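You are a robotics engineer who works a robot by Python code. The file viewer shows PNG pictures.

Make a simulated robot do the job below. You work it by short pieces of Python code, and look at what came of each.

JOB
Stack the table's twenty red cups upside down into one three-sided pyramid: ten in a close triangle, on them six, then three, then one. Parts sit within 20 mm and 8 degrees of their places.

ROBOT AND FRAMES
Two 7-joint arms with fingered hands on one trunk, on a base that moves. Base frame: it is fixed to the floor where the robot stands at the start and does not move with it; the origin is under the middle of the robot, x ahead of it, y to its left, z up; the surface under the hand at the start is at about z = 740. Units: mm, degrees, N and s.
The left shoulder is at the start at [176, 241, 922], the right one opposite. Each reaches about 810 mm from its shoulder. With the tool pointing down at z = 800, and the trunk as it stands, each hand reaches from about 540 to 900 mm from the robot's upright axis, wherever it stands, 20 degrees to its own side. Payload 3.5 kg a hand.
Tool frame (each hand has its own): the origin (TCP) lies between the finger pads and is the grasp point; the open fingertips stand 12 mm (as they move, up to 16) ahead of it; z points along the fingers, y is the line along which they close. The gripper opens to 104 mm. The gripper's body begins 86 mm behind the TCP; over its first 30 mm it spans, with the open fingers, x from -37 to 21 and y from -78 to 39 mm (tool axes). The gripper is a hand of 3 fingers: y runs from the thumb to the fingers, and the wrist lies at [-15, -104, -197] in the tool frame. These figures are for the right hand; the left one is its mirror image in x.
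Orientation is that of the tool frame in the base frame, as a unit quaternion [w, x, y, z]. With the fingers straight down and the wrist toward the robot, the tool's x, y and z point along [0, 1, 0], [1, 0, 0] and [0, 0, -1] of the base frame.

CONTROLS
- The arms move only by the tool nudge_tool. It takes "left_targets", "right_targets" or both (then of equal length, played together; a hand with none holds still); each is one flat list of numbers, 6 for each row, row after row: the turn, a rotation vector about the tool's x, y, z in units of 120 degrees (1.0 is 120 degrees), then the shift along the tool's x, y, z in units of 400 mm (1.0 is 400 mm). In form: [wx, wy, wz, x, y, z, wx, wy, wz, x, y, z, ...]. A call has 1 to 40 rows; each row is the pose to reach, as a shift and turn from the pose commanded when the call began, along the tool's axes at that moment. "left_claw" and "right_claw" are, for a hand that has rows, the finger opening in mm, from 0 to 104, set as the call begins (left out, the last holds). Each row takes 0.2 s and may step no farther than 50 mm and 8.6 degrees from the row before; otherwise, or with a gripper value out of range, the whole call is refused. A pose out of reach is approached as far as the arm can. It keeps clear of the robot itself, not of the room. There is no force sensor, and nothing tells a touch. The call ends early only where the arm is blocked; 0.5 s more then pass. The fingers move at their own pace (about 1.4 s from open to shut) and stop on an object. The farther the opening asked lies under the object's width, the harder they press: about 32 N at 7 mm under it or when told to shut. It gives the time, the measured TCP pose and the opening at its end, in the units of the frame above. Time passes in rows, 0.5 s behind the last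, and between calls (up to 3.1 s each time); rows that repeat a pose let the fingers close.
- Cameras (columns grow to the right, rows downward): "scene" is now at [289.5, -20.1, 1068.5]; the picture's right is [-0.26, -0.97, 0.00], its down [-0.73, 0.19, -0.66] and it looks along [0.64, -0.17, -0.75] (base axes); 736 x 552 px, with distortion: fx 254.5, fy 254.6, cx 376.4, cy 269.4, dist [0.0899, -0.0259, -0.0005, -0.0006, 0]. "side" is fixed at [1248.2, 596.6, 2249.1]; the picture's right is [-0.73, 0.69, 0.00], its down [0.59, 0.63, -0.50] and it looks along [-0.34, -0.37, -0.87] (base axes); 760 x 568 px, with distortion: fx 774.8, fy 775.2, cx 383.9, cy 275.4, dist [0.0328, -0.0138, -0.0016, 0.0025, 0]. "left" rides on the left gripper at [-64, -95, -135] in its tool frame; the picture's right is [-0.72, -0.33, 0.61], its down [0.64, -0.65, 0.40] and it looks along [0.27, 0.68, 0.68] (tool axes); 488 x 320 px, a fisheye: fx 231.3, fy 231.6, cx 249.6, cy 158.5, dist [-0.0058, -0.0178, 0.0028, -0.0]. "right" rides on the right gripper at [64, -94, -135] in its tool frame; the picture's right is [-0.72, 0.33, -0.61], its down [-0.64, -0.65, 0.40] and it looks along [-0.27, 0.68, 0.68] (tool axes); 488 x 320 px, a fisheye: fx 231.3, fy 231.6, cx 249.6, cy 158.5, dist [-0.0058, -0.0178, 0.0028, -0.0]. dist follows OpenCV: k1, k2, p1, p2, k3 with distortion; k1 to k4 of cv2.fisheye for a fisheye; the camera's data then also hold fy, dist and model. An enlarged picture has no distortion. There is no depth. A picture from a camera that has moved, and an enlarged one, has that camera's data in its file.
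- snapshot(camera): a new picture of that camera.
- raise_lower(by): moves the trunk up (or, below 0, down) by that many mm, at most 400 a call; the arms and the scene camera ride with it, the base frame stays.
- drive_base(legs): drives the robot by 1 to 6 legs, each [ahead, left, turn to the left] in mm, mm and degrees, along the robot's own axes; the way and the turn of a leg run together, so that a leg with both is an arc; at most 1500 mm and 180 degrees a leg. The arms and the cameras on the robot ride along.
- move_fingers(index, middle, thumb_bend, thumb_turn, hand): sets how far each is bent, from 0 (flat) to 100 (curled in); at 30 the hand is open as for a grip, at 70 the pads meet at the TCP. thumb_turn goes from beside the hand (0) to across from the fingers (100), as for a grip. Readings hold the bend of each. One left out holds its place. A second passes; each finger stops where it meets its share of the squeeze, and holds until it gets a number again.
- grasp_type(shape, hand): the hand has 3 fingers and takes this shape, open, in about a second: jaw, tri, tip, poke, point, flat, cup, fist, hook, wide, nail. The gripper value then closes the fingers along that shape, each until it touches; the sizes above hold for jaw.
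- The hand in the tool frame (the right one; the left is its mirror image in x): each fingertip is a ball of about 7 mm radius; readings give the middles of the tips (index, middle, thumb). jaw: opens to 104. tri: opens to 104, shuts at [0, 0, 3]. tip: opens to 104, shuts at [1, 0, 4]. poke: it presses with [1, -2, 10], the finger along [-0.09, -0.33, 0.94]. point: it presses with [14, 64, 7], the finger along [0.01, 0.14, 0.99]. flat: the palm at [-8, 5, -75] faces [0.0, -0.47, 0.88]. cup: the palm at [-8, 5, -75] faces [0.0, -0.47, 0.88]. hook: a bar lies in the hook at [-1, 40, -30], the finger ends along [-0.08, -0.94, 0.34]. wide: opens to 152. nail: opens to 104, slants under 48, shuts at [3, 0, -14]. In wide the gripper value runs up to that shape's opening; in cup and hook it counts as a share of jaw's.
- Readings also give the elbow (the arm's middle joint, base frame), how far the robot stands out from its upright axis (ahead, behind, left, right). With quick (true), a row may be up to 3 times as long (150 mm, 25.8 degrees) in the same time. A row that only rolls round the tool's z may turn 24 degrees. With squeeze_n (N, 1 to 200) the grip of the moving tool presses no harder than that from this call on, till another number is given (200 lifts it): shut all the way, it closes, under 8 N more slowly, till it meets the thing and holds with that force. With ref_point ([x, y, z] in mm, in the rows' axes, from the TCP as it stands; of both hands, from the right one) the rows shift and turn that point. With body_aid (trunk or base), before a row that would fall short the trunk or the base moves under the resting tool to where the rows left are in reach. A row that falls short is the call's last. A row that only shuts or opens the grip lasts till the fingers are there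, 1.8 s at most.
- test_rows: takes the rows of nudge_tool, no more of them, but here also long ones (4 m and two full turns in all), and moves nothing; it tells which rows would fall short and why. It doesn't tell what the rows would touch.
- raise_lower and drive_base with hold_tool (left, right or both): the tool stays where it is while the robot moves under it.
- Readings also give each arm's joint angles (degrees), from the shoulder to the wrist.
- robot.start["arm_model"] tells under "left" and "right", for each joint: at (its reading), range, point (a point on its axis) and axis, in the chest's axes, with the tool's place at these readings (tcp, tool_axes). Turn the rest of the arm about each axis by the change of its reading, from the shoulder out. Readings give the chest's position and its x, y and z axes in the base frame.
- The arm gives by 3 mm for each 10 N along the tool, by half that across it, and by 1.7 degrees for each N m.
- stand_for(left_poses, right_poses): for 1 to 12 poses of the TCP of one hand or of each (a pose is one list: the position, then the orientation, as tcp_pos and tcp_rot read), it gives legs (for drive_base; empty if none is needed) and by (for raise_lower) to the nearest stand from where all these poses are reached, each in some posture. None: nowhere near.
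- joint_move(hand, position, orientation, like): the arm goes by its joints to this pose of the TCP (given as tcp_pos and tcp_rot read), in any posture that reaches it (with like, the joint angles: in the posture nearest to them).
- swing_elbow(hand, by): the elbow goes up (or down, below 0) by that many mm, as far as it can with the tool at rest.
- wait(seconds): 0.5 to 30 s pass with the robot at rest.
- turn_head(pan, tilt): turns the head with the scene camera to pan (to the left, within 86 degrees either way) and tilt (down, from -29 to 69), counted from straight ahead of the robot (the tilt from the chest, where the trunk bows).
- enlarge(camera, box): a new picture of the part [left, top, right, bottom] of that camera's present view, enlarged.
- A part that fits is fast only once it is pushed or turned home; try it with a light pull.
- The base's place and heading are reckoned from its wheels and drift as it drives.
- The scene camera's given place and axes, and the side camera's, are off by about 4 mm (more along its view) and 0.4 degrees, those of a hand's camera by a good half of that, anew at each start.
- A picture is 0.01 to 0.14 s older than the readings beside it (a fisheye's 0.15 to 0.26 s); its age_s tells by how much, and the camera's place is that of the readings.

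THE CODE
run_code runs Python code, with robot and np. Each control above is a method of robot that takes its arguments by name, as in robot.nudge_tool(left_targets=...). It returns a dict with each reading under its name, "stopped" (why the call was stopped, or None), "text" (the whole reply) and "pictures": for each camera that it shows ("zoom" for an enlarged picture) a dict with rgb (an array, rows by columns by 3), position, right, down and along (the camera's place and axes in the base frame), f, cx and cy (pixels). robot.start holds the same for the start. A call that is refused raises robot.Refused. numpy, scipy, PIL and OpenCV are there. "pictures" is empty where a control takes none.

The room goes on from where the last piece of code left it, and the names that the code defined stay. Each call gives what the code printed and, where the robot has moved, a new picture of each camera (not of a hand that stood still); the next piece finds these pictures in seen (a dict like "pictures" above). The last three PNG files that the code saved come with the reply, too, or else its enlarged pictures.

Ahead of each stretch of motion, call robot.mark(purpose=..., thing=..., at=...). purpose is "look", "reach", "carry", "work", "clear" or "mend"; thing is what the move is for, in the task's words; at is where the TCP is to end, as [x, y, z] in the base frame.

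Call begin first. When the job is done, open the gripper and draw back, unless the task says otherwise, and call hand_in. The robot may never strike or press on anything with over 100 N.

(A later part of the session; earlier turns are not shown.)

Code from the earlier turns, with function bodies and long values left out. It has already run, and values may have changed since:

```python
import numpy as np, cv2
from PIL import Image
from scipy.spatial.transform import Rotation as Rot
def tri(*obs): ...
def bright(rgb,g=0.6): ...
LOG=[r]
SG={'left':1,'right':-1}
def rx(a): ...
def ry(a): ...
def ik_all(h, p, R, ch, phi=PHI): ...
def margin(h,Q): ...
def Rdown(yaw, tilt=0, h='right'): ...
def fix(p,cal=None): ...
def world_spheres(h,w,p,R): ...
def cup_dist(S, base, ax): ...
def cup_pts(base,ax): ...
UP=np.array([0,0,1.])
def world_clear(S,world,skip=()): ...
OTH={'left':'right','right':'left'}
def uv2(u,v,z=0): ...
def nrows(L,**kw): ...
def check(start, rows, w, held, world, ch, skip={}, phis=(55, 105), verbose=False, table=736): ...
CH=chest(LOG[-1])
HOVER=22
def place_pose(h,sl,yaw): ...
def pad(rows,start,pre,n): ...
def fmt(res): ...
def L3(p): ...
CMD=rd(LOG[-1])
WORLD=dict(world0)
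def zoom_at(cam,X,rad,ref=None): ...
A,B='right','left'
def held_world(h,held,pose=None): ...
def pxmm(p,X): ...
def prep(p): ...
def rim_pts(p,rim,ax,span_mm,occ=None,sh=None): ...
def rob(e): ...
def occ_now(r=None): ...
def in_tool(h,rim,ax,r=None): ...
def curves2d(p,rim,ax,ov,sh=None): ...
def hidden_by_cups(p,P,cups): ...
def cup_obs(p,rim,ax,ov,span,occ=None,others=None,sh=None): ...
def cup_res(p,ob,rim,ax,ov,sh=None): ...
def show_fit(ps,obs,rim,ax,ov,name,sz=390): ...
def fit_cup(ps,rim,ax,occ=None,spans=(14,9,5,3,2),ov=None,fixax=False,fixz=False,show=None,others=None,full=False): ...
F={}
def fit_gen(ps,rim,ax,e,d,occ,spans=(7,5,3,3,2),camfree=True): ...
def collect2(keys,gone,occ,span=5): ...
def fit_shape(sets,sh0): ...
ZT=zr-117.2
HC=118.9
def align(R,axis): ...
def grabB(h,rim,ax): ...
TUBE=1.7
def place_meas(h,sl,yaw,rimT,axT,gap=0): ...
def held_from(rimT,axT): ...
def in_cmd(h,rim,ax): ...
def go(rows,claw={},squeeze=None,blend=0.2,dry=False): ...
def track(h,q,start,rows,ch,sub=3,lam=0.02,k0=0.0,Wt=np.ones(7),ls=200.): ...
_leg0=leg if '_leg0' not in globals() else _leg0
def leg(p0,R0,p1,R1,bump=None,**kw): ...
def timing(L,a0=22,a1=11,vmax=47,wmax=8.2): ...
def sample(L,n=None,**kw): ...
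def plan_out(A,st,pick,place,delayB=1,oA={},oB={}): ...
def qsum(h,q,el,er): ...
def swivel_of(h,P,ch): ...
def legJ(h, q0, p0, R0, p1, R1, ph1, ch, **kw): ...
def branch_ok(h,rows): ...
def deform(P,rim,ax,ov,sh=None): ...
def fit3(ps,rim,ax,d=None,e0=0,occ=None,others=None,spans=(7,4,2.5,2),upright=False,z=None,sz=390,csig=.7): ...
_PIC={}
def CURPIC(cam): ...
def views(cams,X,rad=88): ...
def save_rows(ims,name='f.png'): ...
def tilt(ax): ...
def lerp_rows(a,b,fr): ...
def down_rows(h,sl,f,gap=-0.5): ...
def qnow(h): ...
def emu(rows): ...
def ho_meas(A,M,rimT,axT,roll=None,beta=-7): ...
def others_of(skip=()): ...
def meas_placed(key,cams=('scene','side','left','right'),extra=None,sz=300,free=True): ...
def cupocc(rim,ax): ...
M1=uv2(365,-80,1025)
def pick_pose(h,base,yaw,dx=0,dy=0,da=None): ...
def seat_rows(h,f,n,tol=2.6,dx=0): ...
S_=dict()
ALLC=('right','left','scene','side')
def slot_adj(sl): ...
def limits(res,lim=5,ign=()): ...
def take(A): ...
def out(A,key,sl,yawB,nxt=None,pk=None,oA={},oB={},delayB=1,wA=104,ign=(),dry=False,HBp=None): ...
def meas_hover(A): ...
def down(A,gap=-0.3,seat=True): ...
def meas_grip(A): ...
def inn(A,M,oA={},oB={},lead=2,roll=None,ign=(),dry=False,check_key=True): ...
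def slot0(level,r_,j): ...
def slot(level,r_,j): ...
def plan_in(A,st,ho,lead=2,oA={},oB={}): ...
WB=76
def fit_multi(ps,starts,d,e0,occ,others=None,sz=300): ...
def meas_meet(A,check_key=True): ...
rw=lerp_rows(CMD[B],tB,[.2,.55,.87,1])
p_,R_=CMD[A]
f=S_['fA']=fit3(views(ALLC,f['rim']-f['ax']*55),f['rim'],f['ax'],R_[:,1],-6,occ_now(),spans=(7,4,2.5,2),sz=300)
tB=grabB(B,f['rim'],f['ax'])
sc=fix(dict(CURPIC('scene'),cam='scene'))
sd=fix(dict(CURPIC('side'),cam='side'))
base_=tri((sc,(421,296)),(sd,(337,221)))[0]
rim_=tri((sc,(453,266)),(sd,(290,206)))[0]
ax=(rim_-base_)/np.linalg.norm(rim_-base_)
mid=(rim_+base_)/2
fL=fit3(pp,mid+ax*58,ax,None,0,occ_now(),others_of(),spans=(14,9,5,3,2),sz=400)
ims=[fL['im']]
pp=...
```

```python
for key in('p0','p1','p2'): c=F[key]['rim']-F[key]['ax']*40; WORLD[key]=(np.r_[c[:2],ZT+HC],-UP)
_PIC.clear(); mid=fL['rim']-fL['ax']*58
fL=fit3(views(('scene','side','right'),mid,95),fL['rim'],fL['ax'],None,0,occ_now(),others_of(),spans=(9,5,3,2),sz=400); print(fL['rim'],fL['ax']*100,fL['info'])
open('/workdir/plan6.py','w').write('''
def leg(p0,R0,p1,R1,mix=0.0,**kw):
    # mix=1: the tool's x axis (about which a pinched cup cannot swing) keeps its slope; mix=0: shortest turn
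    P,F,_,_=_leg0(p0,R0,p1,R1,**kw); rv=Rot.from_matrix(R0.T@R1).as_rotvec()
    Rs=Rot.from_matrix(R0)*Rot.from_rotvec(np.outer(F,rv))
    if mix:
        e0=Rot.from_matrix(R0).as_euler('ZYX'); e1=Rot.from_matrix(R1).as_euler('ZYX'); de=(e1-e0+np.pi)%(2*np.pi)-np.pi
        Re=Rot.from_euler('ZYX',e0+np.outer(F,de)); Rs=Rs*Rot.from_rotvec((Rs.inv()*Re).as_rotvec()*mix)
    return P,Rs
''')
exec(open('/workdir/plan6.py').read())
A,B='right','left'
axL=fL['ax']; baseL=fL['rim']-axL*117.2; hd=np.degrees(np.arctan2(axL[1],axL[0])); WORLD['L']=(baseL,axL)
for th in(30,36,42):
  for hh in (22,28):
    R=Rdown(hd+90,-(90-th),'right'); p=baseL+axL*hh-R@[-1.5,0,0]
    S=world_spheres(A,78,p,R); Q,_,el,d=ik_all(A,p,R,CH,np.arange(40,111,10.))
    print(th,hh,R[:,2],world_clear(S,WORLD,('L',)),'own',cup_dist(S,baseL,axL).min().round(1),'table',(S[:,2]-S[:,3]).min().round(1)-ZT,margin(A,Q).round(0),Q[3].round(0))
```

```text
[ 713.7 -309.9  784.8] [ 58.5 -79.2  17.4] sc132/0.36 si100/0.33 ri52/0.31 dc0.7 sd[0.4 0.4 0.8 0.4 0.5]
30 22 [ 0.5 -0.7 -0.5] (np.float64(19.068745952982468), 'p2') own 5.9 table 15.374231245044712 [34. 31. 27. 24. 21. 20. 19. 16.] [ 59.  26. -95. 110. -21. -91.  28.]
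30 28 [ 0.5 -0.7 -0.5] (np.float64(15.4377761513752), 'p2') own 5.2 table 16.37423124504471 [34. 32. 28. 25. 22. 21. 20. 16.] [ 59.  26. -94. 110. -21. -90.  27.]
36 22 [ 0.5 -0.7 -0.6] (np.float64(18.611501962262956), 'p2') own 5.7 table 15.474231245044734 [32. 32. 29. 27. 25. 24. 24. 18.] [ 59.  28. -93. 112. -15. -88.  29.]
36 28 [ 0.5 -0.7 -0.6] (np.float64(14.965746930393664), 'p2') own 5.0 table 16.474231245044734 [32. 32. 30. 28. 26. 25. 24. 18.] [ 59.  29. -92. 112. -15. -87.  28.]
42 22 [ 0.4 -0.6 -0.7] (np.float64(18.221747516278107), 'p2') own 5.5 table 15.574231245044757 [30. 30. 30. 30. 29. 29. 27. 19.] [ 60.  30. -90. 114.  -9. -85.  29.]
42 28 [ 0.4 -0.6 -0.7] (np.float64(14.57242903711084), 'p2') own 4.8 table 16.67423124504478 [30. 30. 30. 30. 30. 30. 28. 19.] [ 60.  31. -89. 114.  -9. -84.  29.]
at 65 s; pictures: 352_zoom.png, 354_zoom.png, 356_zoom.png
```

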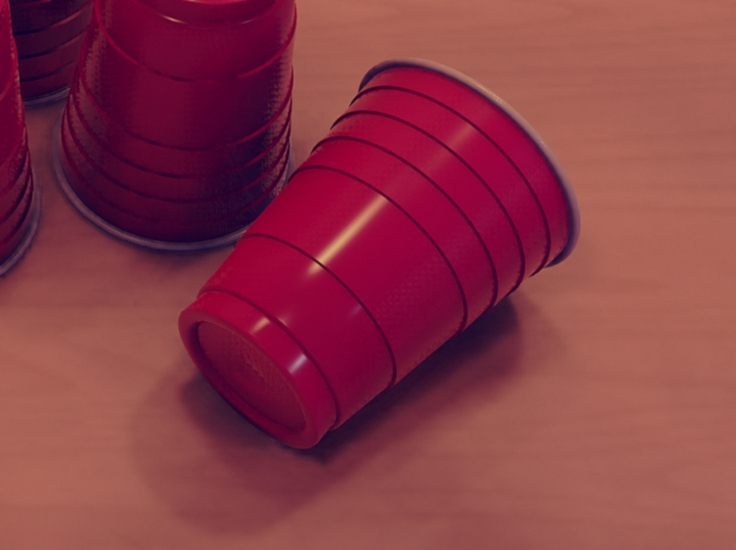

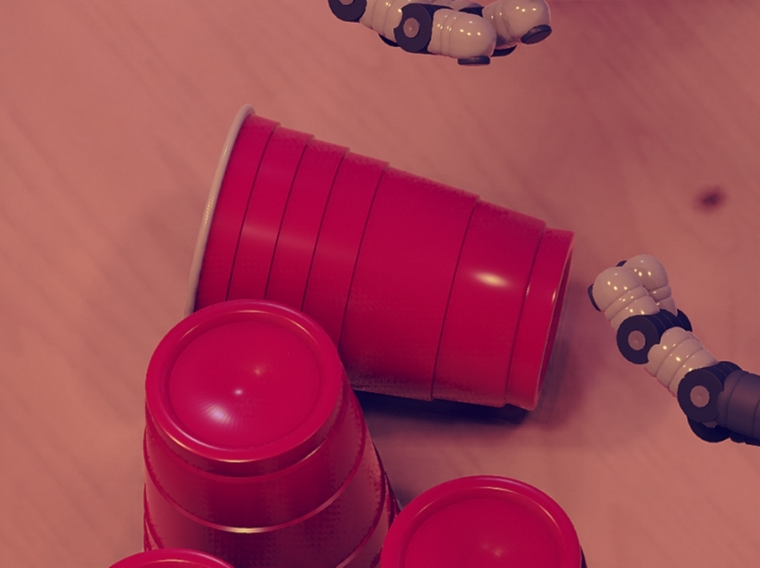

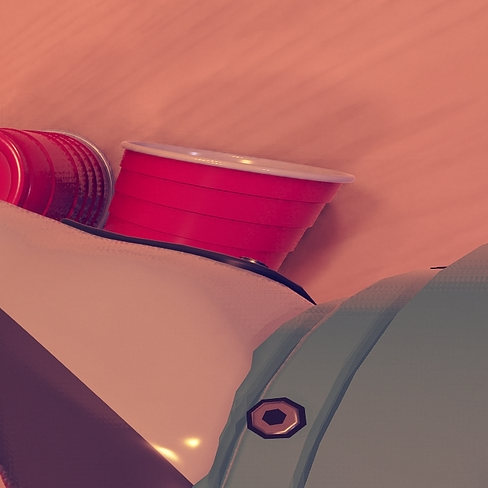

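```python
def q_at(h,pose,ph=80): return ik_all(h,*pose,CH,np.array([float(ph)]))[0][0]
def eps(rows): return max(abs(np.degrees(np.arcsin(R[2,0]))) for p,R in rows)
HAn=lambda h:(np.array([3*SG[h],0,-10.5]),np.array([0,0,-1.]))
for roll in(-70,-85):
  for mix in(0,.5,1):
    print('roll',roll,'mix',mix)
    for name,h,isA,end,z in [('pick15','right',1,pick_pose('right',WORLD[15][0],0),1025),('pick14','right',1,pick_pose('right',WORLD[14][0],55),1025),('pick8','left',1,pick_pose('left',WORLD[8][0],0),1140),('pick18','left',1,pick_pose('left',WORLD[18][0],25),1260),
                    ('placeL1','left',0,place_pose('left',slot(0,1,1),-20),1025),('placeL3','right',0,place_pose('right',slot(2,0,0),20),1260)]:
        A_=h if isA else OTH[h]; H_=ho_meas(A_,uv2(365,-80,z),*HAn(A_),roll)[h]
        rw=sample(leg(*end,*H_,l0=60 if isA else 100,a=80,b=30,d0=UP,win=(.08,1),mix=mix),a0=16,a1=22); q,el,er=track(h,q_at(h,end),end,rw,CH,sub=2)
        print('  ',name,len(rw),'eps%.0f'%eps(rw),qsum(h,q,el,er),'q6min%.0f'%q[:,5].min())
```

```text
roll -70 mix 0
   pick15 18 eps32 r q[-51, 136, 50, 106, 161, -24, 87] m3 step11 q6max-24 elz1046 err0 q6min-66
   pick14 22 eps45 r q[61, 37, -35, 106, 88, -72, 129] m12 step10 q6max-59 elz984 err0 q6min-88
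   pick8 17 eps29 l q[83, 38, -43, 103, 98, -73, 140] m21 step9 q6max-63 elz1056 err0 q6min-94
   pick18 19 eps24 l q[96, 26, -32, 89, 96, -92, 145] m0 step12 q6max-60 elz1058 err13 q6min-115
   placeL1 19 eps33 l q[63, 35, -39, 107, 86, -69, 133] m24 step5 q6max-69 elz986 err0 q6min-91
   placeL3 20 eps36 r q[110, 37, -58, 89, 115, -74, 140] m16 step8 q6max-74 elz1175 err0 q6min-99
roll -70 mix 0.5
   pick15 18 eps23 r q[-52, 135, 52, 106, 158, -24, 90] m6 step14 q6max-24 elz1046 err0 q6min-66
   pick14 23 eps29 r q[58, 33, -30, 106, 85, -77, 129] m10 step13 q6max-59 elz967 err0 q6min-105
   pick8 18 eps22 l q[81, 37, -40, 103, 96, -76, 140] m12 step9 q6max-63 elz1056 err0 q6min-103
   pick18 18 eps20 l q[100, 30, -40, 89, 102, -86, 144] m0 step15 q6max-60 elz1058 err20 q6min-115
   placeL1 20 eps23 l q[62, 34, -37, 107, 85, -71, 133] m17 step5 q6max-71 elz980 err0 q6min-98
   placeL3 21 eps25 r q[110, 37, -58, 89, 114, -74, 140] m5 step8 q6max-74 elz1175 err0 q6min-110
roll -70 mix 1
   pick15 19 eps20 r q[-52, 135, 53, 106, 157, -25, 91] m7 step15 q6max-25 elz1046 err0 q6min-69
   pick14 24 eps20 r q[60, 35, -33, 106, 87, -74, 129] m0 step14 q6max-59 elz977 err4 q6min-115
   pick8 18 eps20 l q[79, 34, -36, 103, 94, -79, 140] m3 step11 q6max-63 elz1052 err0 q6min-112
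   pick18 18 eps20 l q[105, 35, -49, 89, 109, -79, 142] m0 step17 q6max-60 elz1058 err28 q6min-115
   placeL1 20 eps20 l q[61, 33, -36, 107, 84, -73, 133] m8 step7 q6max-73 elz976 err0 q6min-107
   placeL3 22 eps20 r q[120, 41, -74, 89, 125, -66, 135] m0 step10 q6max-66 elz1175 err11 q6min-115
roll -85 mix 0
   pick15 19 eps24 r q[-52, 138, 52, 99, 164, -37, 97] m0 step12 q6max-37 elz1046 err1 q6min-66
   pick14 23 eps38 r q[65, 35, -37, 99, 96, -79, 136] m12 step10 q6max-59 elz996 err0 q6min-94
   pick8 18 eps20 l q[85, 34, -43, 95, 105, -82, 146] m13 step9 q6max-63 elz1056 err0 q6min-102
   pick18 19 eps15 l q[104, 29, -44, 81, 111, -90, 150] m0 step13 q6max-60 elz1058 err20 q6min-115
   placeL1 20 eps25 l q[66, 32, -39, 100, 93, -78, 140] m21 step6 q6max-78 elz994 err0 q6min-94
   placeL3 21 eps28 r q[112, 34, -60, 80, 123, -81, 145] m11 step8 q6max-81 elz1175 err0 q6min-104
roll -85 mix 0.5
   pick15 19 eps13 r q[-52, 138, 52, 99, 164, -37, 97] m0 step15 q6max-37 elz1046 err0 q6min-66
   pick14 24 eps20 r q[62, 30, -30, 99, 92, -85, 137] m4 step13 q6max-59 elz978 err0 q6min-111
   pick8 18 eps12 l q[83, 32, -39, 95, 102, -85, 147] m4 step10 q6max-63 elz1056 err0 q6min-111
   pick18 19 eps9 l q[109, 33, -54, 81, 119, -84, 147] m0 step14 q6max-60 elz1058 err27 q6min-115
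   placeL1 21 eps14 l q[65, 31, -37, 100, 92, -79, 140] m12 step5 q6max-79 elz989 err0 q6min-103
   placeL3 22 eps16 r q[112, 34, -60, 80, 123, -81, 145] m0 step8 q6max-81 elz1175 err2 q6min-115
roll -85 mix 1
   pick15 20 eps5 r q[-53, 138, 53, 99, 163, -38, 98] m1 step16 q6max-38 elz1046 err0 q6min-76
   pick14 25 eps5 r q[70, 39, -45, 99, 101, -73, 136] m0 step14 q6max-59 elz1018 err6 q6min-115
   pick8 19 eps5 l q[84, 34, -42, 95, 104, -82, 147] m0 step11 q6max-63 elz1056 err7 q6min-115
   pick18 19 eps5 l q[115, 36, -65, 81, 126, -79, 144] m0 step16 q6max-60 elz1058 err34 q6min-115
   placeL1 21 eps5 l q[64, 30, -36, 100, 91, -81, 140] m4 step6 q6max-81 elz985 err0 q6min-111
   placeL3 23 eps5 r q[131, 38, -91, 80, 145, -69, 133] m0 step23 q6max-69 elz1175 err75 q6min-115
at 65 s; pictures: none, as the robot has not moved
```

```python
ROLL=-68; SQ=6; AX0=0.0
RL=Rdown(hd+90,-(90-35),'right'); pL_=baseL+axL*28-RL@[-1.5,0,0]
hoN=ho_meas(A,M1,*HAn(A)); wait=(hoN[B][0]-hoN[B][1][:,2]*110,hoN[B][1])
dv=(-RL[:,2]+UP*1.2); dv/=np.linalg.norm(dv)
LA=leg(*CMD[A],pL_,RL,l0=0,l1=45,a=60,b=70,d0=[-.5,-.6,0],d1=dv,win=(0,.92)); LB=leg(*CMD[B],*wait,a=40,b=20,d1=-wait[1][:,2]*-1)
n=nrows(LA); rows={A:sample(LA,n),B:pad(sample(LB,max(nrows(LB),8)),CMD[B],0,n)}
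res=check(CMD,rows,{A:80,B:76},{},WORLD,CH,phis=(55,80)); print(n,fmt(res)); print(emu(rows))
print(min((lambda S:(S[:,2]-S[:,3]).min())(world_spheres(A,80,*x)) for x in rows[A])-ZT)
go(rows,dry=True)
```

```text
25 rjoint:19@18.5/320 rhand:6@25.0/L rarm:19@25.0/14 ljoint:17@1.0/312
r q[87, 20, -124, 112, 2, -91, 57] m16 step6 q6max-48 elz1025 err0 | l q[79, 61, -64, 105, 116, -53, 110] m8 step25 q6max-28 elz999 err0
16.457292685330003
at 65 s; pictures: scene, right, side
```

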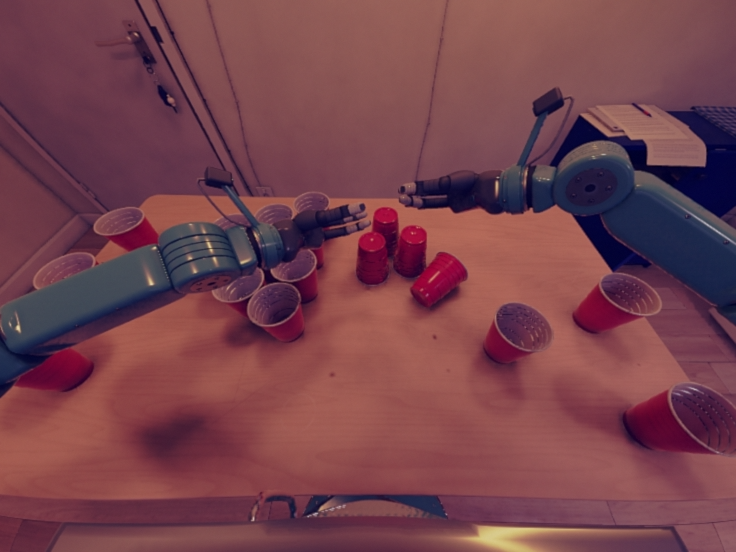

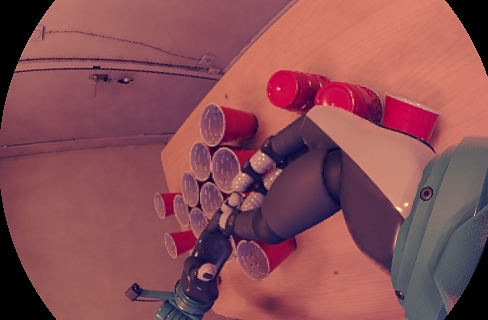

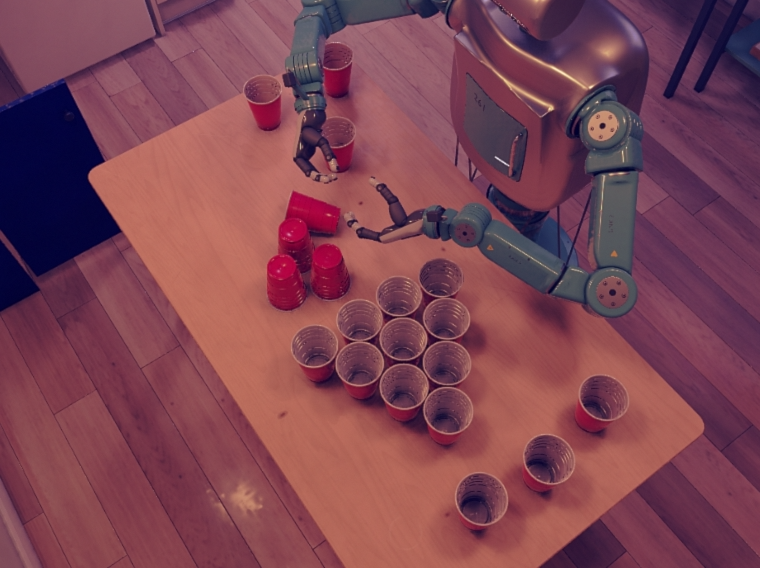

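```python
rows[B]=pad(sample(LB,15),CMD[B],0,n); print(fmt(check(CMD,rows,{A:80,B:76},{},WORLD,CH,phis=(70,95))),emu(rows))
robot.mark(purpose='mend',thing='red cup that fell',at=L3(pL_))
r=go(rows,claw={A:80},squeeze=SQ)
fL=fit3(views(ALLC,mid,90),fL['rim'],fL['ax'],None,0,occ_now(),others_of(('L',)),spans=(7,4,3,2),sz=390); t=in_cmd(A,fL['rim']-fL['ax']*(117.2-28),fL['ax']); print(t,fL['info'],r['right_fingertips']); save_rows([fL['im']])
```

```text
rjoint:19@18.5/320 rhand:6@25.0/L rarm:20@25.0/14 ljoint:17@2.0/312 r q[87, 20, -124, 112, 2, -91, 57] m16 step6 q6max-48 elz1025 err0 | l q[78, 61, -62, 105, 116, -54, 111] m7 step14 q6max-27 elz993 err0
t 70.4 None l dp[-0.6  0.1  0.8] dw[ 0.1  0.2 -0. ] w75.4 phi72 | r dp[-1.7  0.8 -0.3] dw[-0.1  0.1 -0. ] w80.8 phi103
(array([-4.4,  0.2, -3.1]), array([-0.7,  0. ,  0.7])) ri26/0.34 le48/0.32 sc90/0.30 si61/0.22 dc1.7 sd[0.4 0.5 0.6 0.4 0.8] [[6.3, 46.5, 4.1], [-10.9, 46.9, 3.6], [-0.2, -48.0, 2.6]]
at 70 s; pictures: scene, right, left, side, f.png
```

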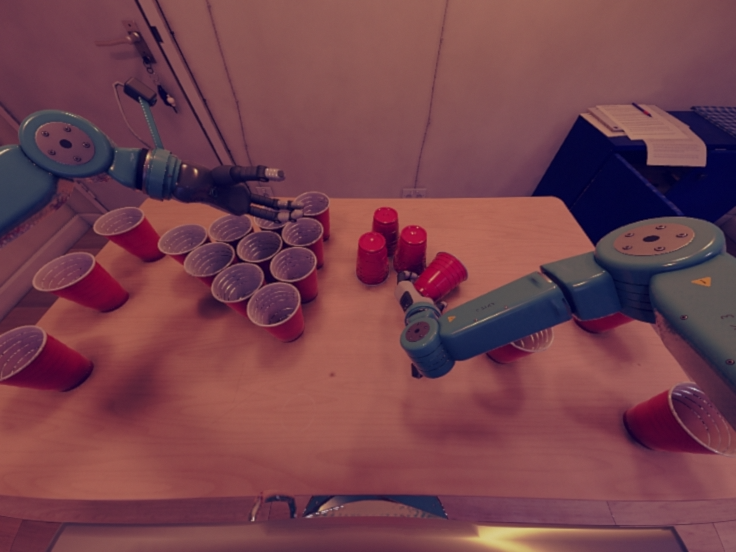

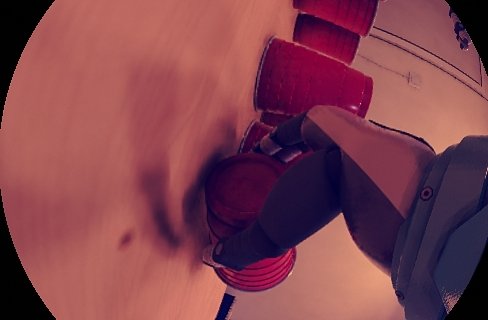

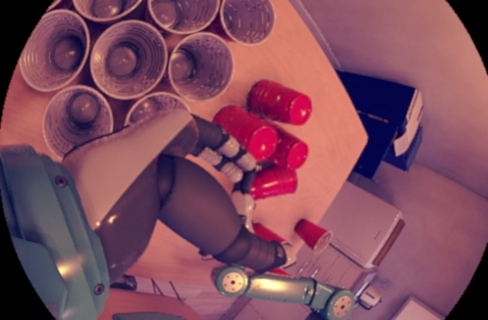

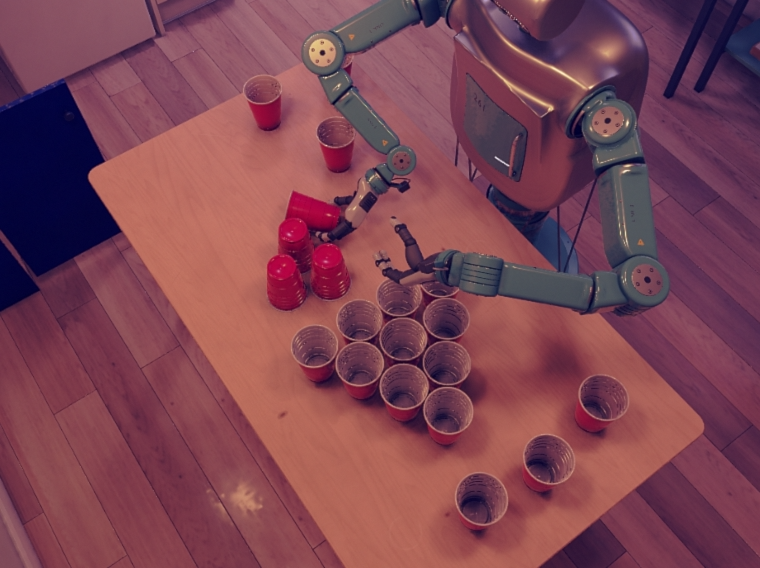

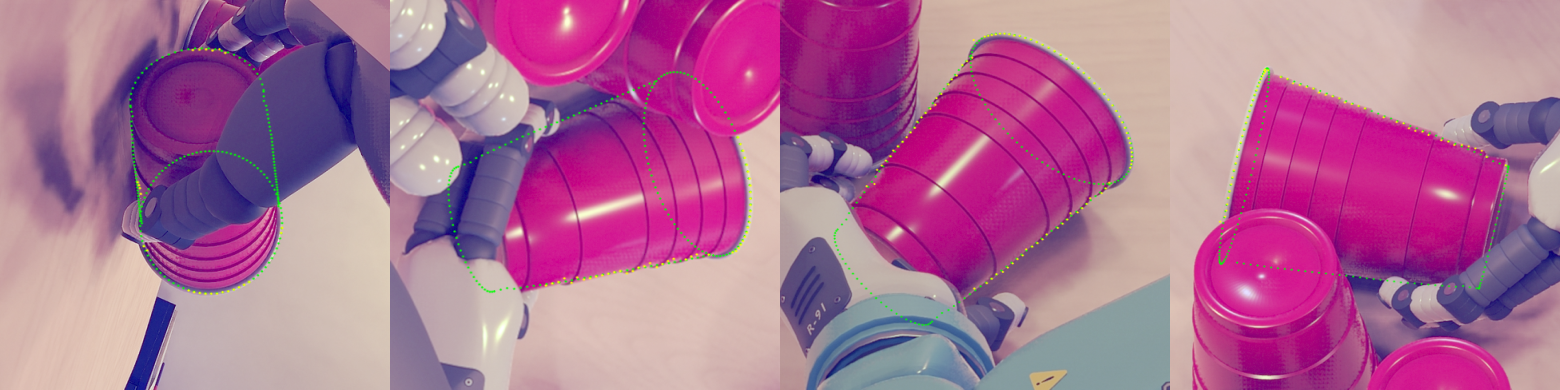

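```python
tg=(CMD[A][0]-CMD[A][1]@np.array([3.2,0,3.2]),CMD[A][1])
robot.mark(purpose='mend',thing='red cup that fell',at=L3(tg[0]))
r=go({A:[tg]*6},claw={A:0},squeeze=SQ,blend=0)
fL=fit3(views(ALLC,mid,90),fL['rim'],fL['ax'],CMD[A][1][:,1],-2,occ_now(),others_of(('L',)),spans=(7,4,3,2),sz=390); HL=in_cmd(A,fL['rim'],fL['ax']); print(HL,fL['rim'],fL['ax']*100,fL['info'],r['right_fingertips']); save_rows([fL['im']])
WORLD.pop('L')
sl=slot_adj(slot(0,1,0)); print(sl)
for yaw in(36,20,5):
    R0=Rdown(yaw,45,'right'); a=R0@HL[1]; R1=Rot.align_vectors([-UP],[a])[0].as_matrix()@R0; p1=sl+[0,0,TUBE+HOVER]-R1@HL[0]
    L=leg(*CMD[A],p1,R1,l0=45,l1=8,a=60,b=35,d0=UP,d1=UP,win=(0,.97)); rw=sample(L,a0=12); rows={A:rw,B:[CMD[B]]*len(rw)}
    hl=held_from(*HL); print(yaw,len(rw),fmt(check(CMD,rows,{A:62,B:76},{A:(hl[0],hl[1],3)},WORLD,CH,phis=(60,100))),emu({A:rw}),[int(cup_pts(*held_world(A,hl,x))[:,2].min()-ZT) for x in rw])
```

```text
t 72.1 None l dp[-0.3  0.1  0.3] dw[ 0.   0.2 -0. ] w75.4 phi72 | r dp[-1.6  0.3 -0.7] dw[-0.1  0.1 -0. ] w62.0 phi104
(array([-63.9,  -1.8,  64.6]), array([-0.7, -0. ,  0.7])) [ 712.  -310.9  787.8] [ 57.8 -79.9  16.5] sq[-2.5 -0.3  0.3] ri36/0.48 le49/0.35 sc85/0.30 si67/0.34 dc1.8 sd[0.4 0.5 0.6 0.5 0.7] [[6.5, 35.9, 4.0], [-11.4, 38.9, 3.9], [-0.2, -40.3, 3.3]]
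[ 675.2 -268.2  737.9]
36 17 rjoint:19@5.0/321 rhand:23@17.0/p2 rarm:21@0.5/14 rcup:14@16.5/p2 ljoint:39@17.0/399 r q[81, 46, -86, 74, 137, -55, -25] m19 step15 q6max-40 elz1049 err0 [11, 32, 53, 55, 53, 49, 45, 42, 39, 37, 36, 36, 36, 36, 35, 29, 21]
20 18 rjoint:19@5.5/319 rhand:24@0.5/p2 rarm:21@0.5/14 rcup:14@17.5/p2 ljoint:39@18.0/399 r q[79, 54, -86, 90, 127, -36, -6] m19 step14 q6max-33 elz1048 err0 [11, 30, 51, 55, 54, 51, 47, 43, 40, 38, 36, 36, 36, 36, 36, 35, 28, 21]
5 18 rjoint:18@6.0/317 rhand:24@0.5/p2 rarm:21@0.5/14 rcup:14@17.5/p2 ljoint:39@18.0/399 r q[84, 60, -95, 103, 101, -19, 29] m18 step11 q6max-19 elz1048 err0 [11, 31, 52, 55, 54, 51, 47, 43, 40, 38, 36, 36, 36, 36, 36, 35, 29, 21]
at 72 s; pictures: scene, right, side, f.png
```

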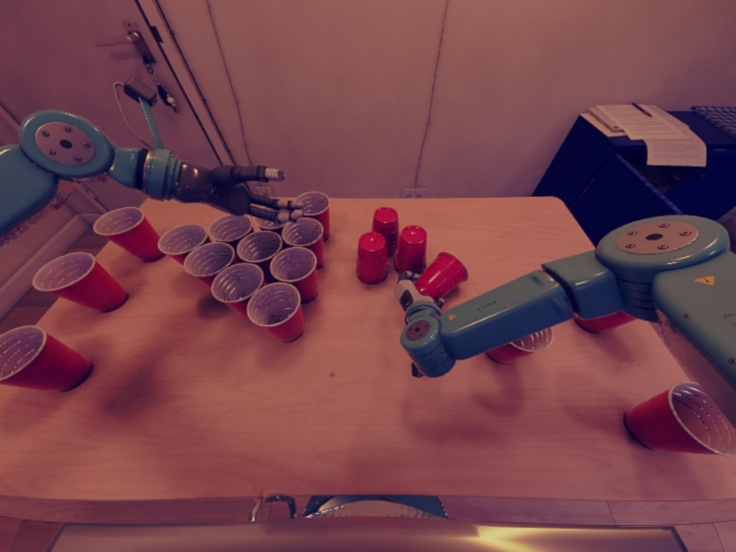

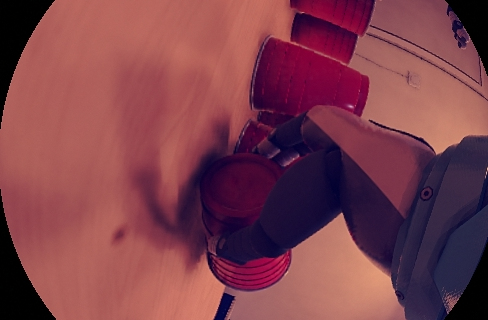

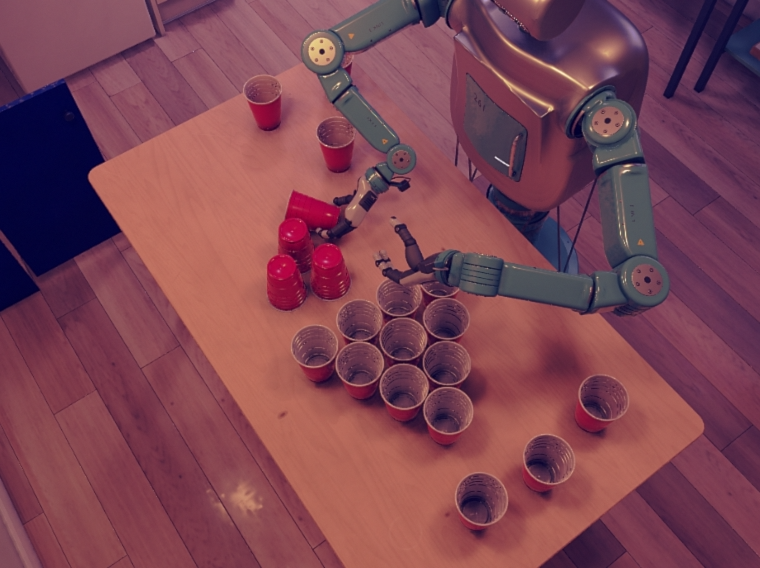

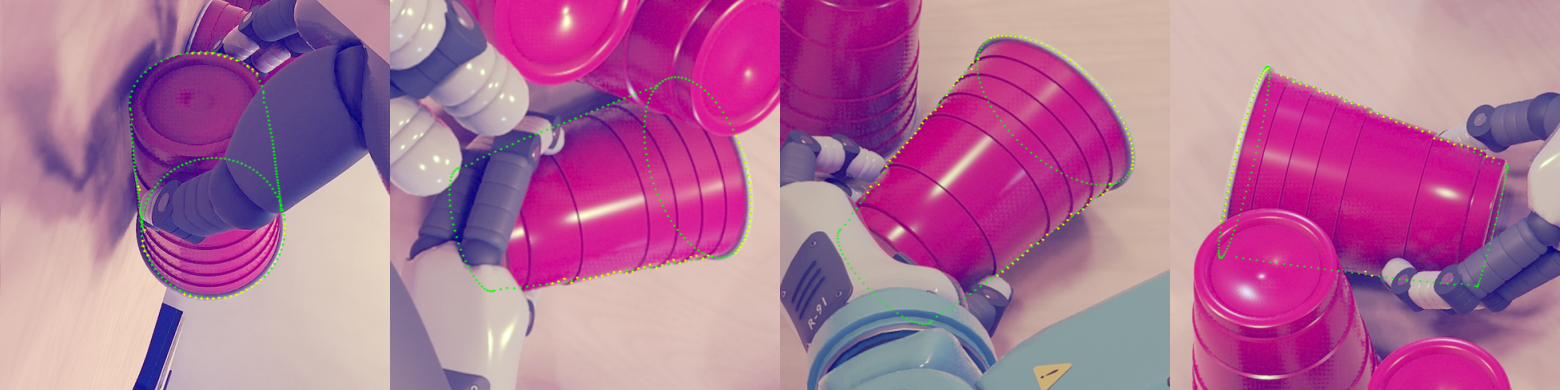

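```python
R0=Rdown(25,45,'right'); a=R0@HL[1]; R1=Rot.align_vectors([-UP],[a])[0].as_matrix()@R0; p1=sl+[0,0,TUBE+HOVER]-R1@HL[0]
rw=sample(leg(*CMD[A],p1,R1,l0=45,l1=8,a=60,b=35,d0=UP,d1=UP,win=(0,.97)),a0=12)
robot.mark(purpose='carry',thing='red cup that fell',at=L3(p1-[0,0,HOVER]))
r=go({A:rw},squeeze=SQ); print(r['right_fingertips'],r['right_joint angles'])
p_,R_=CMD[A]; rim=p_+R_@HL[0]; ax=R_@HL[1]
starts=[(p_+R_@ry(a)@HL[0],R_@ry(a)@HL[1]) for a in(0,4,-4,8,-8,12,-12,18,-18)]
f=fit_multi(views(ALLC,rim-ax*55),starts,R_[:,1],-5,occ_now(),others_of(),390); print(f['rim']-sl,f['ax']*57.3,f['info']); save_rows([f['im']])
```

```text
t 76.0 None l dp[-0.3  0.1  0.3] dw[0.  0.1 0.1] w75.4 phi72 | r dp[ 0.1 -0.7  0.1] dw[-0.2  0.  -0.1] w59.2 phi90
[[6.1, 33.6, 3.6], [-10.6, 36.6, 3.1], [0.0, -38.8, 3.1]] [78.6, 51.5, -84.2, 84.8, 129.6, -42.6, -12.1]
[ 0.   0.8 23.3] [ -0.3   2.3 -57.3] sq[-5.7 -0.9  0.1] ri74/0.37 le117/0.47 sc111/0.23 si87/0.35 dc3.0 sd[0.4 0.4 0.6 0.3 0.3]
at 76 s; pictures: scene, right, side, f.png
```

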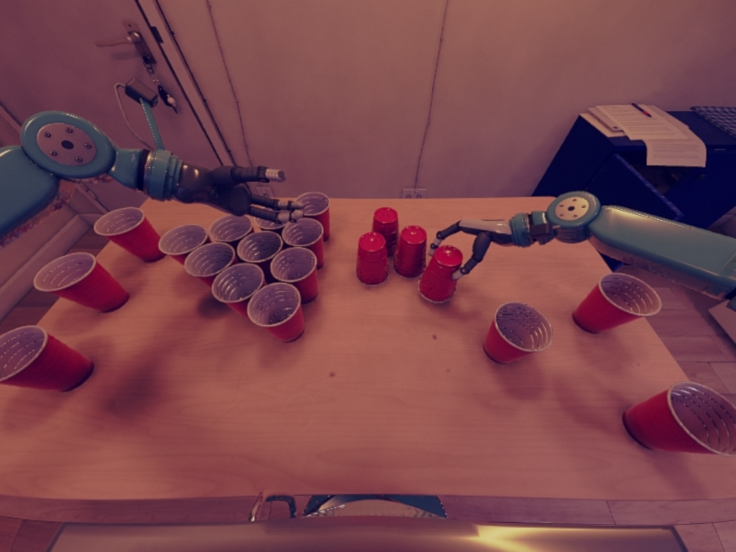

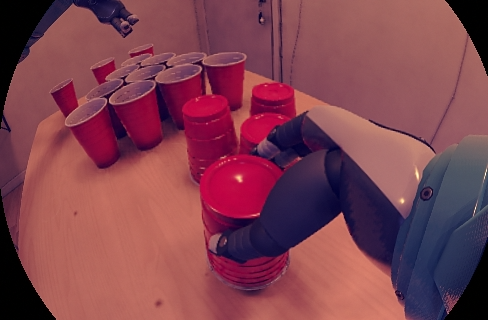

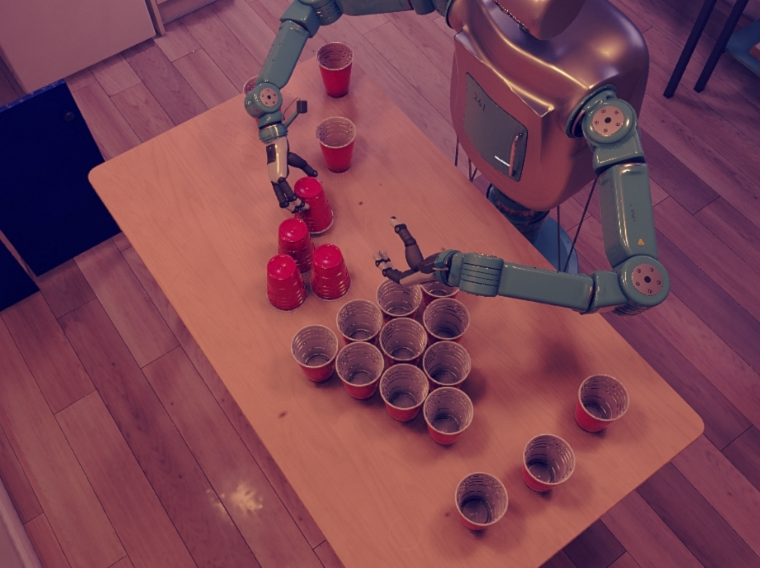

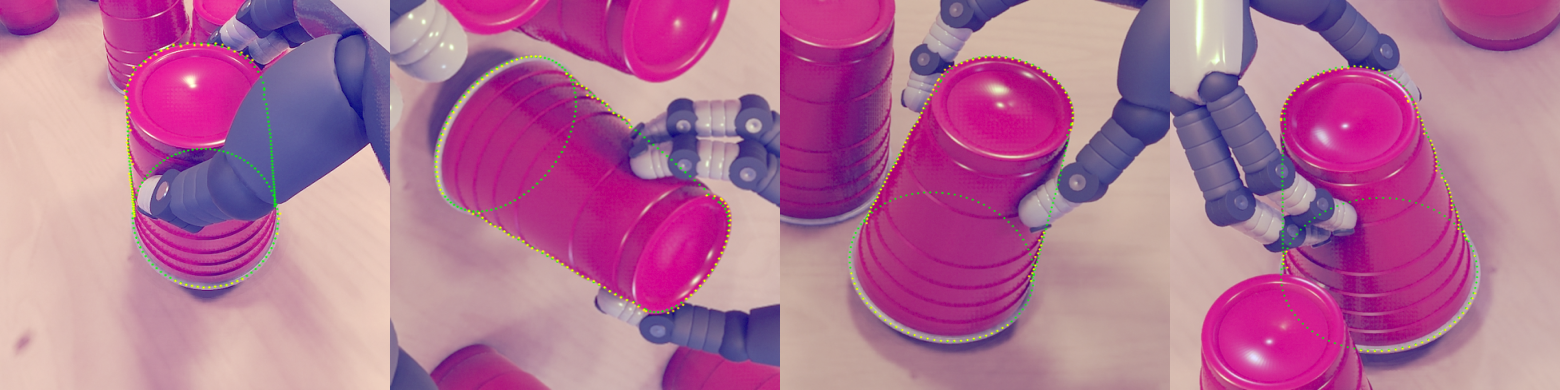

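```python
rb_=down_rows(A,sl,f,-0.3); r=go({A:rb_},blend=0); WORLD['p3']=(sl+[0,0,HC],-UP)
print(world_clear(world_spheres(A,104,*CMD[A]),WORLD,('p3',)),world_clear(world_spheres(A,82,*CMD[A]),WORLD,('p3',)))
for i,yaw in((14,45),(14,55),(15,5),(16,35)):
    pk=pick_pose(A,WORLD[i][0],yaw); dv=(-CMD[A][1][:,2]+UP); dv/=np.linalg.norm(dv)
    rw=sample(leg(*CMD[A],*pk,l0=45,l1=45,a=40,b=60,d0=dv,win=(0,.9))); rows={A:rw,B:[CMD[B]]*len(rw)}
    q,el,er=track(A,qnow(A),CMD[A],rw,CH)
    H_=ho_meas(A,M1,*HAn(A))[A]; rw2=sample(leg(*pk,*H_,l0=60,a=80,b=30,d0=UP,win=(.08,1),mix=.3),a0=16,a1=22)
    print(i,yaw,len(rw),fmt(check(CMD,rows,{A:104,B:76},{},WORLD,CH,skip={A:(i,)},phis=(70,100))),qsum(A,q,el,er),'|',len(rw2),'eps%.0f'%eps(rw2),qsum(A,*track(A,q[-1],pk,rw2,CH)))
```

```text
t 77.0 None l dp[-0.6  0.2  0.6] dw[ 0.   0.2 -0. ] w75.4 phi72 | r dp[0.7 1.4 1.5] dw[-0.1 -0.1 -0.2] w59.4 phi92
(np.float64(1.8367840262806263), 'p2') (np.float64(12.54163046032824), 'p2')
14 45 11 rjoint:9@8.0/274 rhand:3@0.5/p2 ljoint:39@11.0/399 r q[92, 85, -100, 133, 78, -39, -4] m9 step9 q6max-39 elz1056 err0 | 21 eps34 r q[103, 52, -94, 107, 119, -36, 118] m8 step10 q6max-36 elz1117 err0
14 55 12 rjoint:13@9.0/292 rhand:3@0.5/p2 ljoint:39@12.0/399 r q[89, 84, -97, 129, 91, -41, -23] m13 step7 q6max-41 elz1056 err0 | 22 eps36 r q[104, 52, -95, 107, 119, -35, 118] m12 step11 q6max-35 elz1115 err0
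15 5 13 rjoint:34@9.0/379 rhand:3@0.5/p2 ljoint:39@13.0/399 r q[96, 94, -102, 107, 85, -37, 1] m34 step8 q6max-37 elz1056 err0 | 18 eps28 r q[98, 52, -88, 107, 115, -39, 120] m33 step12 q6max-39 elz1118 err0
16 35 14 rjoint:17@9.5/312 rhand:3@0.5/p2 ljoint:39@14.0/399 r q[99, 128, -107, 122, 115, -51, -63] m17 step11 q6max-41 elz1056 err0 | 21 eps33 r q[84, 50, -69, 107, 105, -48, 125] m14 step16 q6max-48 elz1074 err0
at 77 s; pictures: scene, right, side
```

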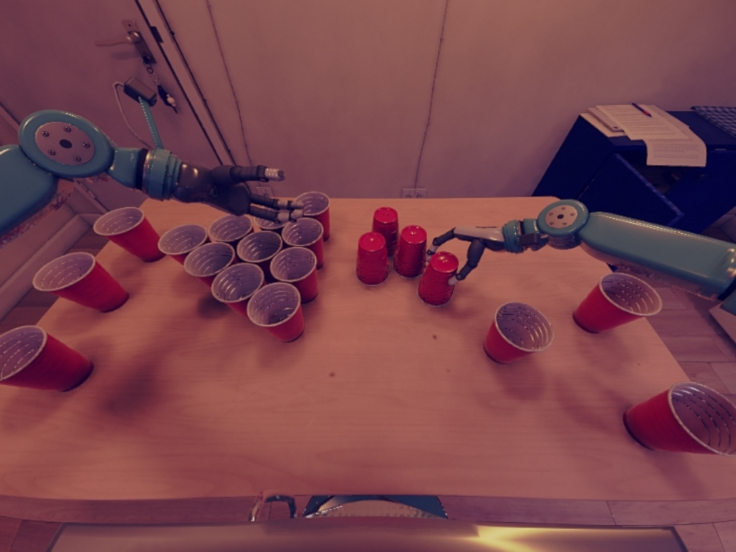

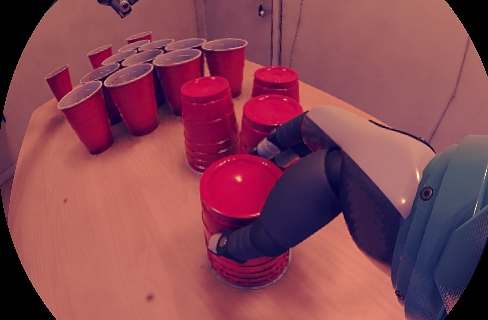

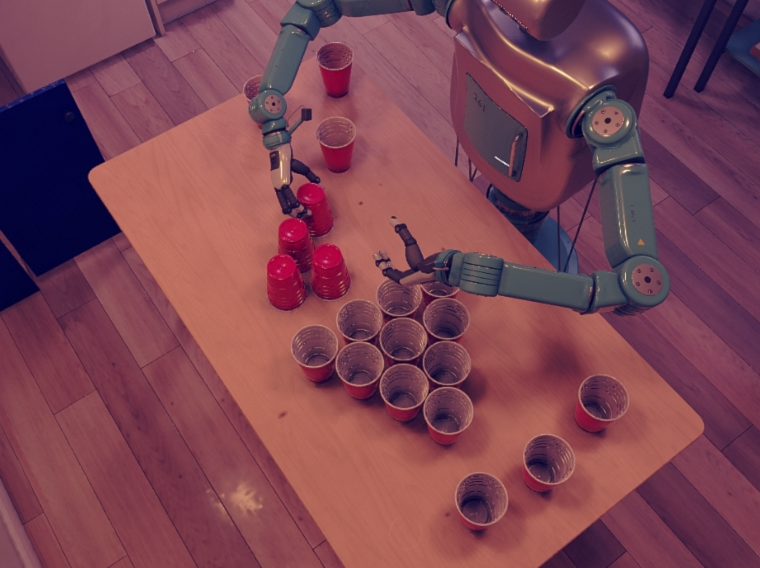

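```python
pk=pick_pose(A,WORLD[14][0],52); dv=(-CMD[A][1][:,2]+UP); dv/=np.linalg.norm(dv)
rw=sample(leg(*CMD[A],*pk,l0=45,l1=45,a=40,b=60,d0=dv,win=(0,.9)),13,a0=16)
robot.mark(purpose='clear',thing='red cup',at=L3(rw[2][0])); go({A:[CMD[A]]+rw[:3]},claw={A:82})
robot.mark(purpose='reach',thing='red cup',at=L3(pk[0])); r=go({A:rw[3:]},claw={A:104})
S_.update(key='p3',sl=sl,nxt=14)
g=meas_placed('p3',ALLC); print('placed',g['rim']-sl,g['ax'][:2]*57.3,g['info']); c=g['rim']-g['ax']*40; WORLD['p3']=(np.r_[c[:2],ZT+HC],-UP)
b=WORLD[14][0]; f=S_['fA']=fit3(views((A,'scene','side'),b+[0,0,65]),b+[0,0,117.2],UP,None,0,occ_now(),others_of((14,)),spans=(5,3,2),sz=300)
print('pick',in_cmd(A,f['rim'],f['ax'])[0],f['rim']-b,f['ax'][:2]*57.3,r['right_width'],r['right_fingertips'],f['info']); save_rows([g['im'],f['im']])
```

```text
t 79.2 None l dp[-0.2  0.2  0.1] dw[ 0.1  0.2 -0.1] w75.4 phi73 | r dp[-0.9 -1.3 -1.5] dw[ 0.2  0.2 -0.1] w81.0 phi91
t 81.6 None l dp[-0.4  0.2  0.4] dw[ 0.   0.2 -0. ] w75.4 phi72 | r dp[-0.9  0.9 -0.9] dw[-0.1  0.  -0.1] w96.3 phi98
placed [0.4 2.  2.2] [-0.   0.2] ri0/0.00 le125/0.43 sc135/0.24 si111/0.38 dc1.2 sd[0.4 0.6 0.6 0.3 0.3]
pick [-0.2 -0.3 -9.8] [  0.1   0.2 116.3] [ 0.  -0.2] 96.3 [[5.9, 57.5, 2.8], [-11.2, 58.9, 3.6], [0.1, -58.7, 1.2]] ri97/0.31 sc103/0.33 si116/0.41 dc0.8 sd[0.4 0.5 0.6 0.3 0.3]
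at 83 s; pictures: scene, right, side, f.png
```

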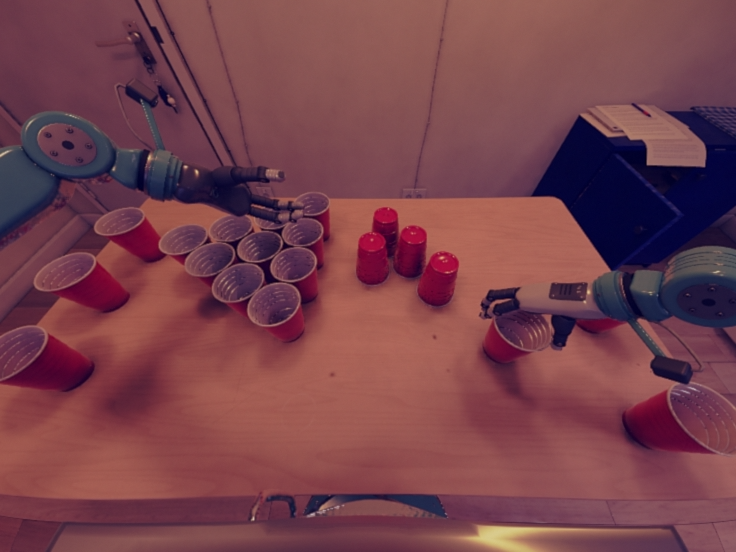

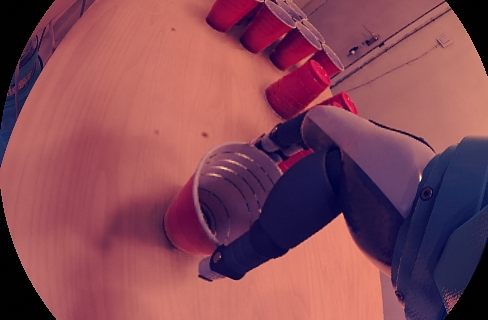

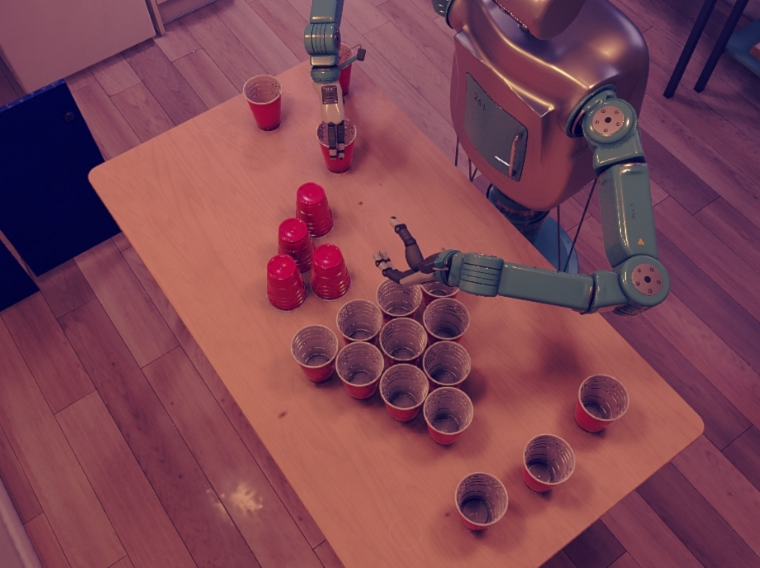

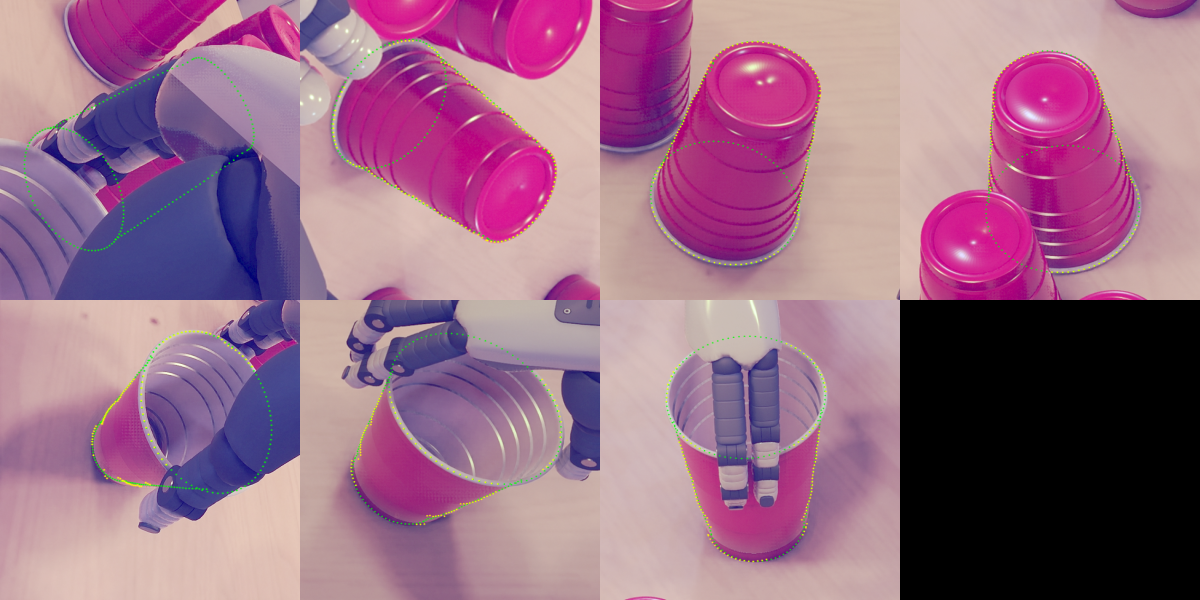

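```python
robot.mark(purpose='reach',thing='red cup (close on its rim)',at=L3(CMD[A][0]))
r=go({A:[CMD[A]]*5},claw={A:0},squeeze=SQ,blend=0); meas_grip(A)
HA=S_['HA']; assert -17<HA[0][2]<-6.5 and tilt(HA[1])<6 and abs(HA[0][0])<6
ho=ho_meas(A,M1,*HA)
LA=leg(*CMD[A],*ho[A],l0=60,a=80,b=30,d0=UP,win=(.08,1),mix=.3); nA=nrows(LA,a0=16,a1=22)
LB=leg(*CMD[B],*ho[B],l1=45,a=0,b=25,win=(0,1)); rb_=sample(LB,7)
rows={A:pad(sample(LA,nA,a0=16,a1=22),CMD[A],0,nA+3),B:pad(rb_,CMD[B],nA+3-7,nA+3)}
res=check(CMD,rows,{A:97,B:WB},{A:held_from(*HA)},WORLD,CH,phis=(70,100)); print(len(rows[A]),fmt(res),emu(rows)); limits(res)
robot.mark(purpose='carry',thing='red cup',at=L3(ho[A][0]))
r=go(rows); print(r['right_fingertips'],r['right_bend'],r['right_joint angles']); meas_meet(A,False)
```

```text
t 85.0 None l dp[-0.4  0.2  0.4] dw[ 0.   0.2 -0. ] w75.4 phi72 | r dp[-0.8  0.4 -0.3] dw[-0.2 -0.   0.2] w91.5 phi98
grip [  0.3   0.7 -10.1] [-0.2  0.2] [[6.7, 57.1, 3.0], [-11.0, 45.7, 3.8], [-0.2, -53.4, 2.6]] sq[-2.3 -0.7  0.6] ri100/0.35 sc100/0.19 si122/0.29 dc0.6 sd[0.4 0.5 0.7 0.3 0.2]
25 rjoint:11@3.0/285 ljoint:36@23.0/389 cupX:29@21.0 r q[100, 53, -90, 108, 116, -37, 120] m11 step11 q6max-37 elz1114 err0 | l q[78, 45, -62, 108, 96, -52, 132] m36 step5 q6max-52 elz1050 err0
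t 90.4 None l dp[ 1.4 -1.4 -0.5] dw[-0.2  0.2  0.2] w75.4 phi70 | r dp[-0.3 -1.2  2.2] dw[ 0.2 -0.1  0.1] w88.5 phi92
[[7.6, 54.1, 4.4], [-11.9, 43.1, 4.4], [-0.3, -52.6, 3.0]] [33.0, 42.0, 36.0, 98.0] [103.0, 52.6, -94.3, 107.6, 118.8, -35.7, 117.9]
meet [ -1.3  -1.1 -10.7] [1.1 1.9] Bcorr [ 3.7 -5.2  0.7] sq[-5.9 -0.3 -0.5] ri92/0.37 le28/0.52 sc100/0.31 si84/0.34 dc0.9 sd[0.4 0.5 0.6 0.3 0.3]
at 90 s; pictures: scene, right, left, side, g.png
```

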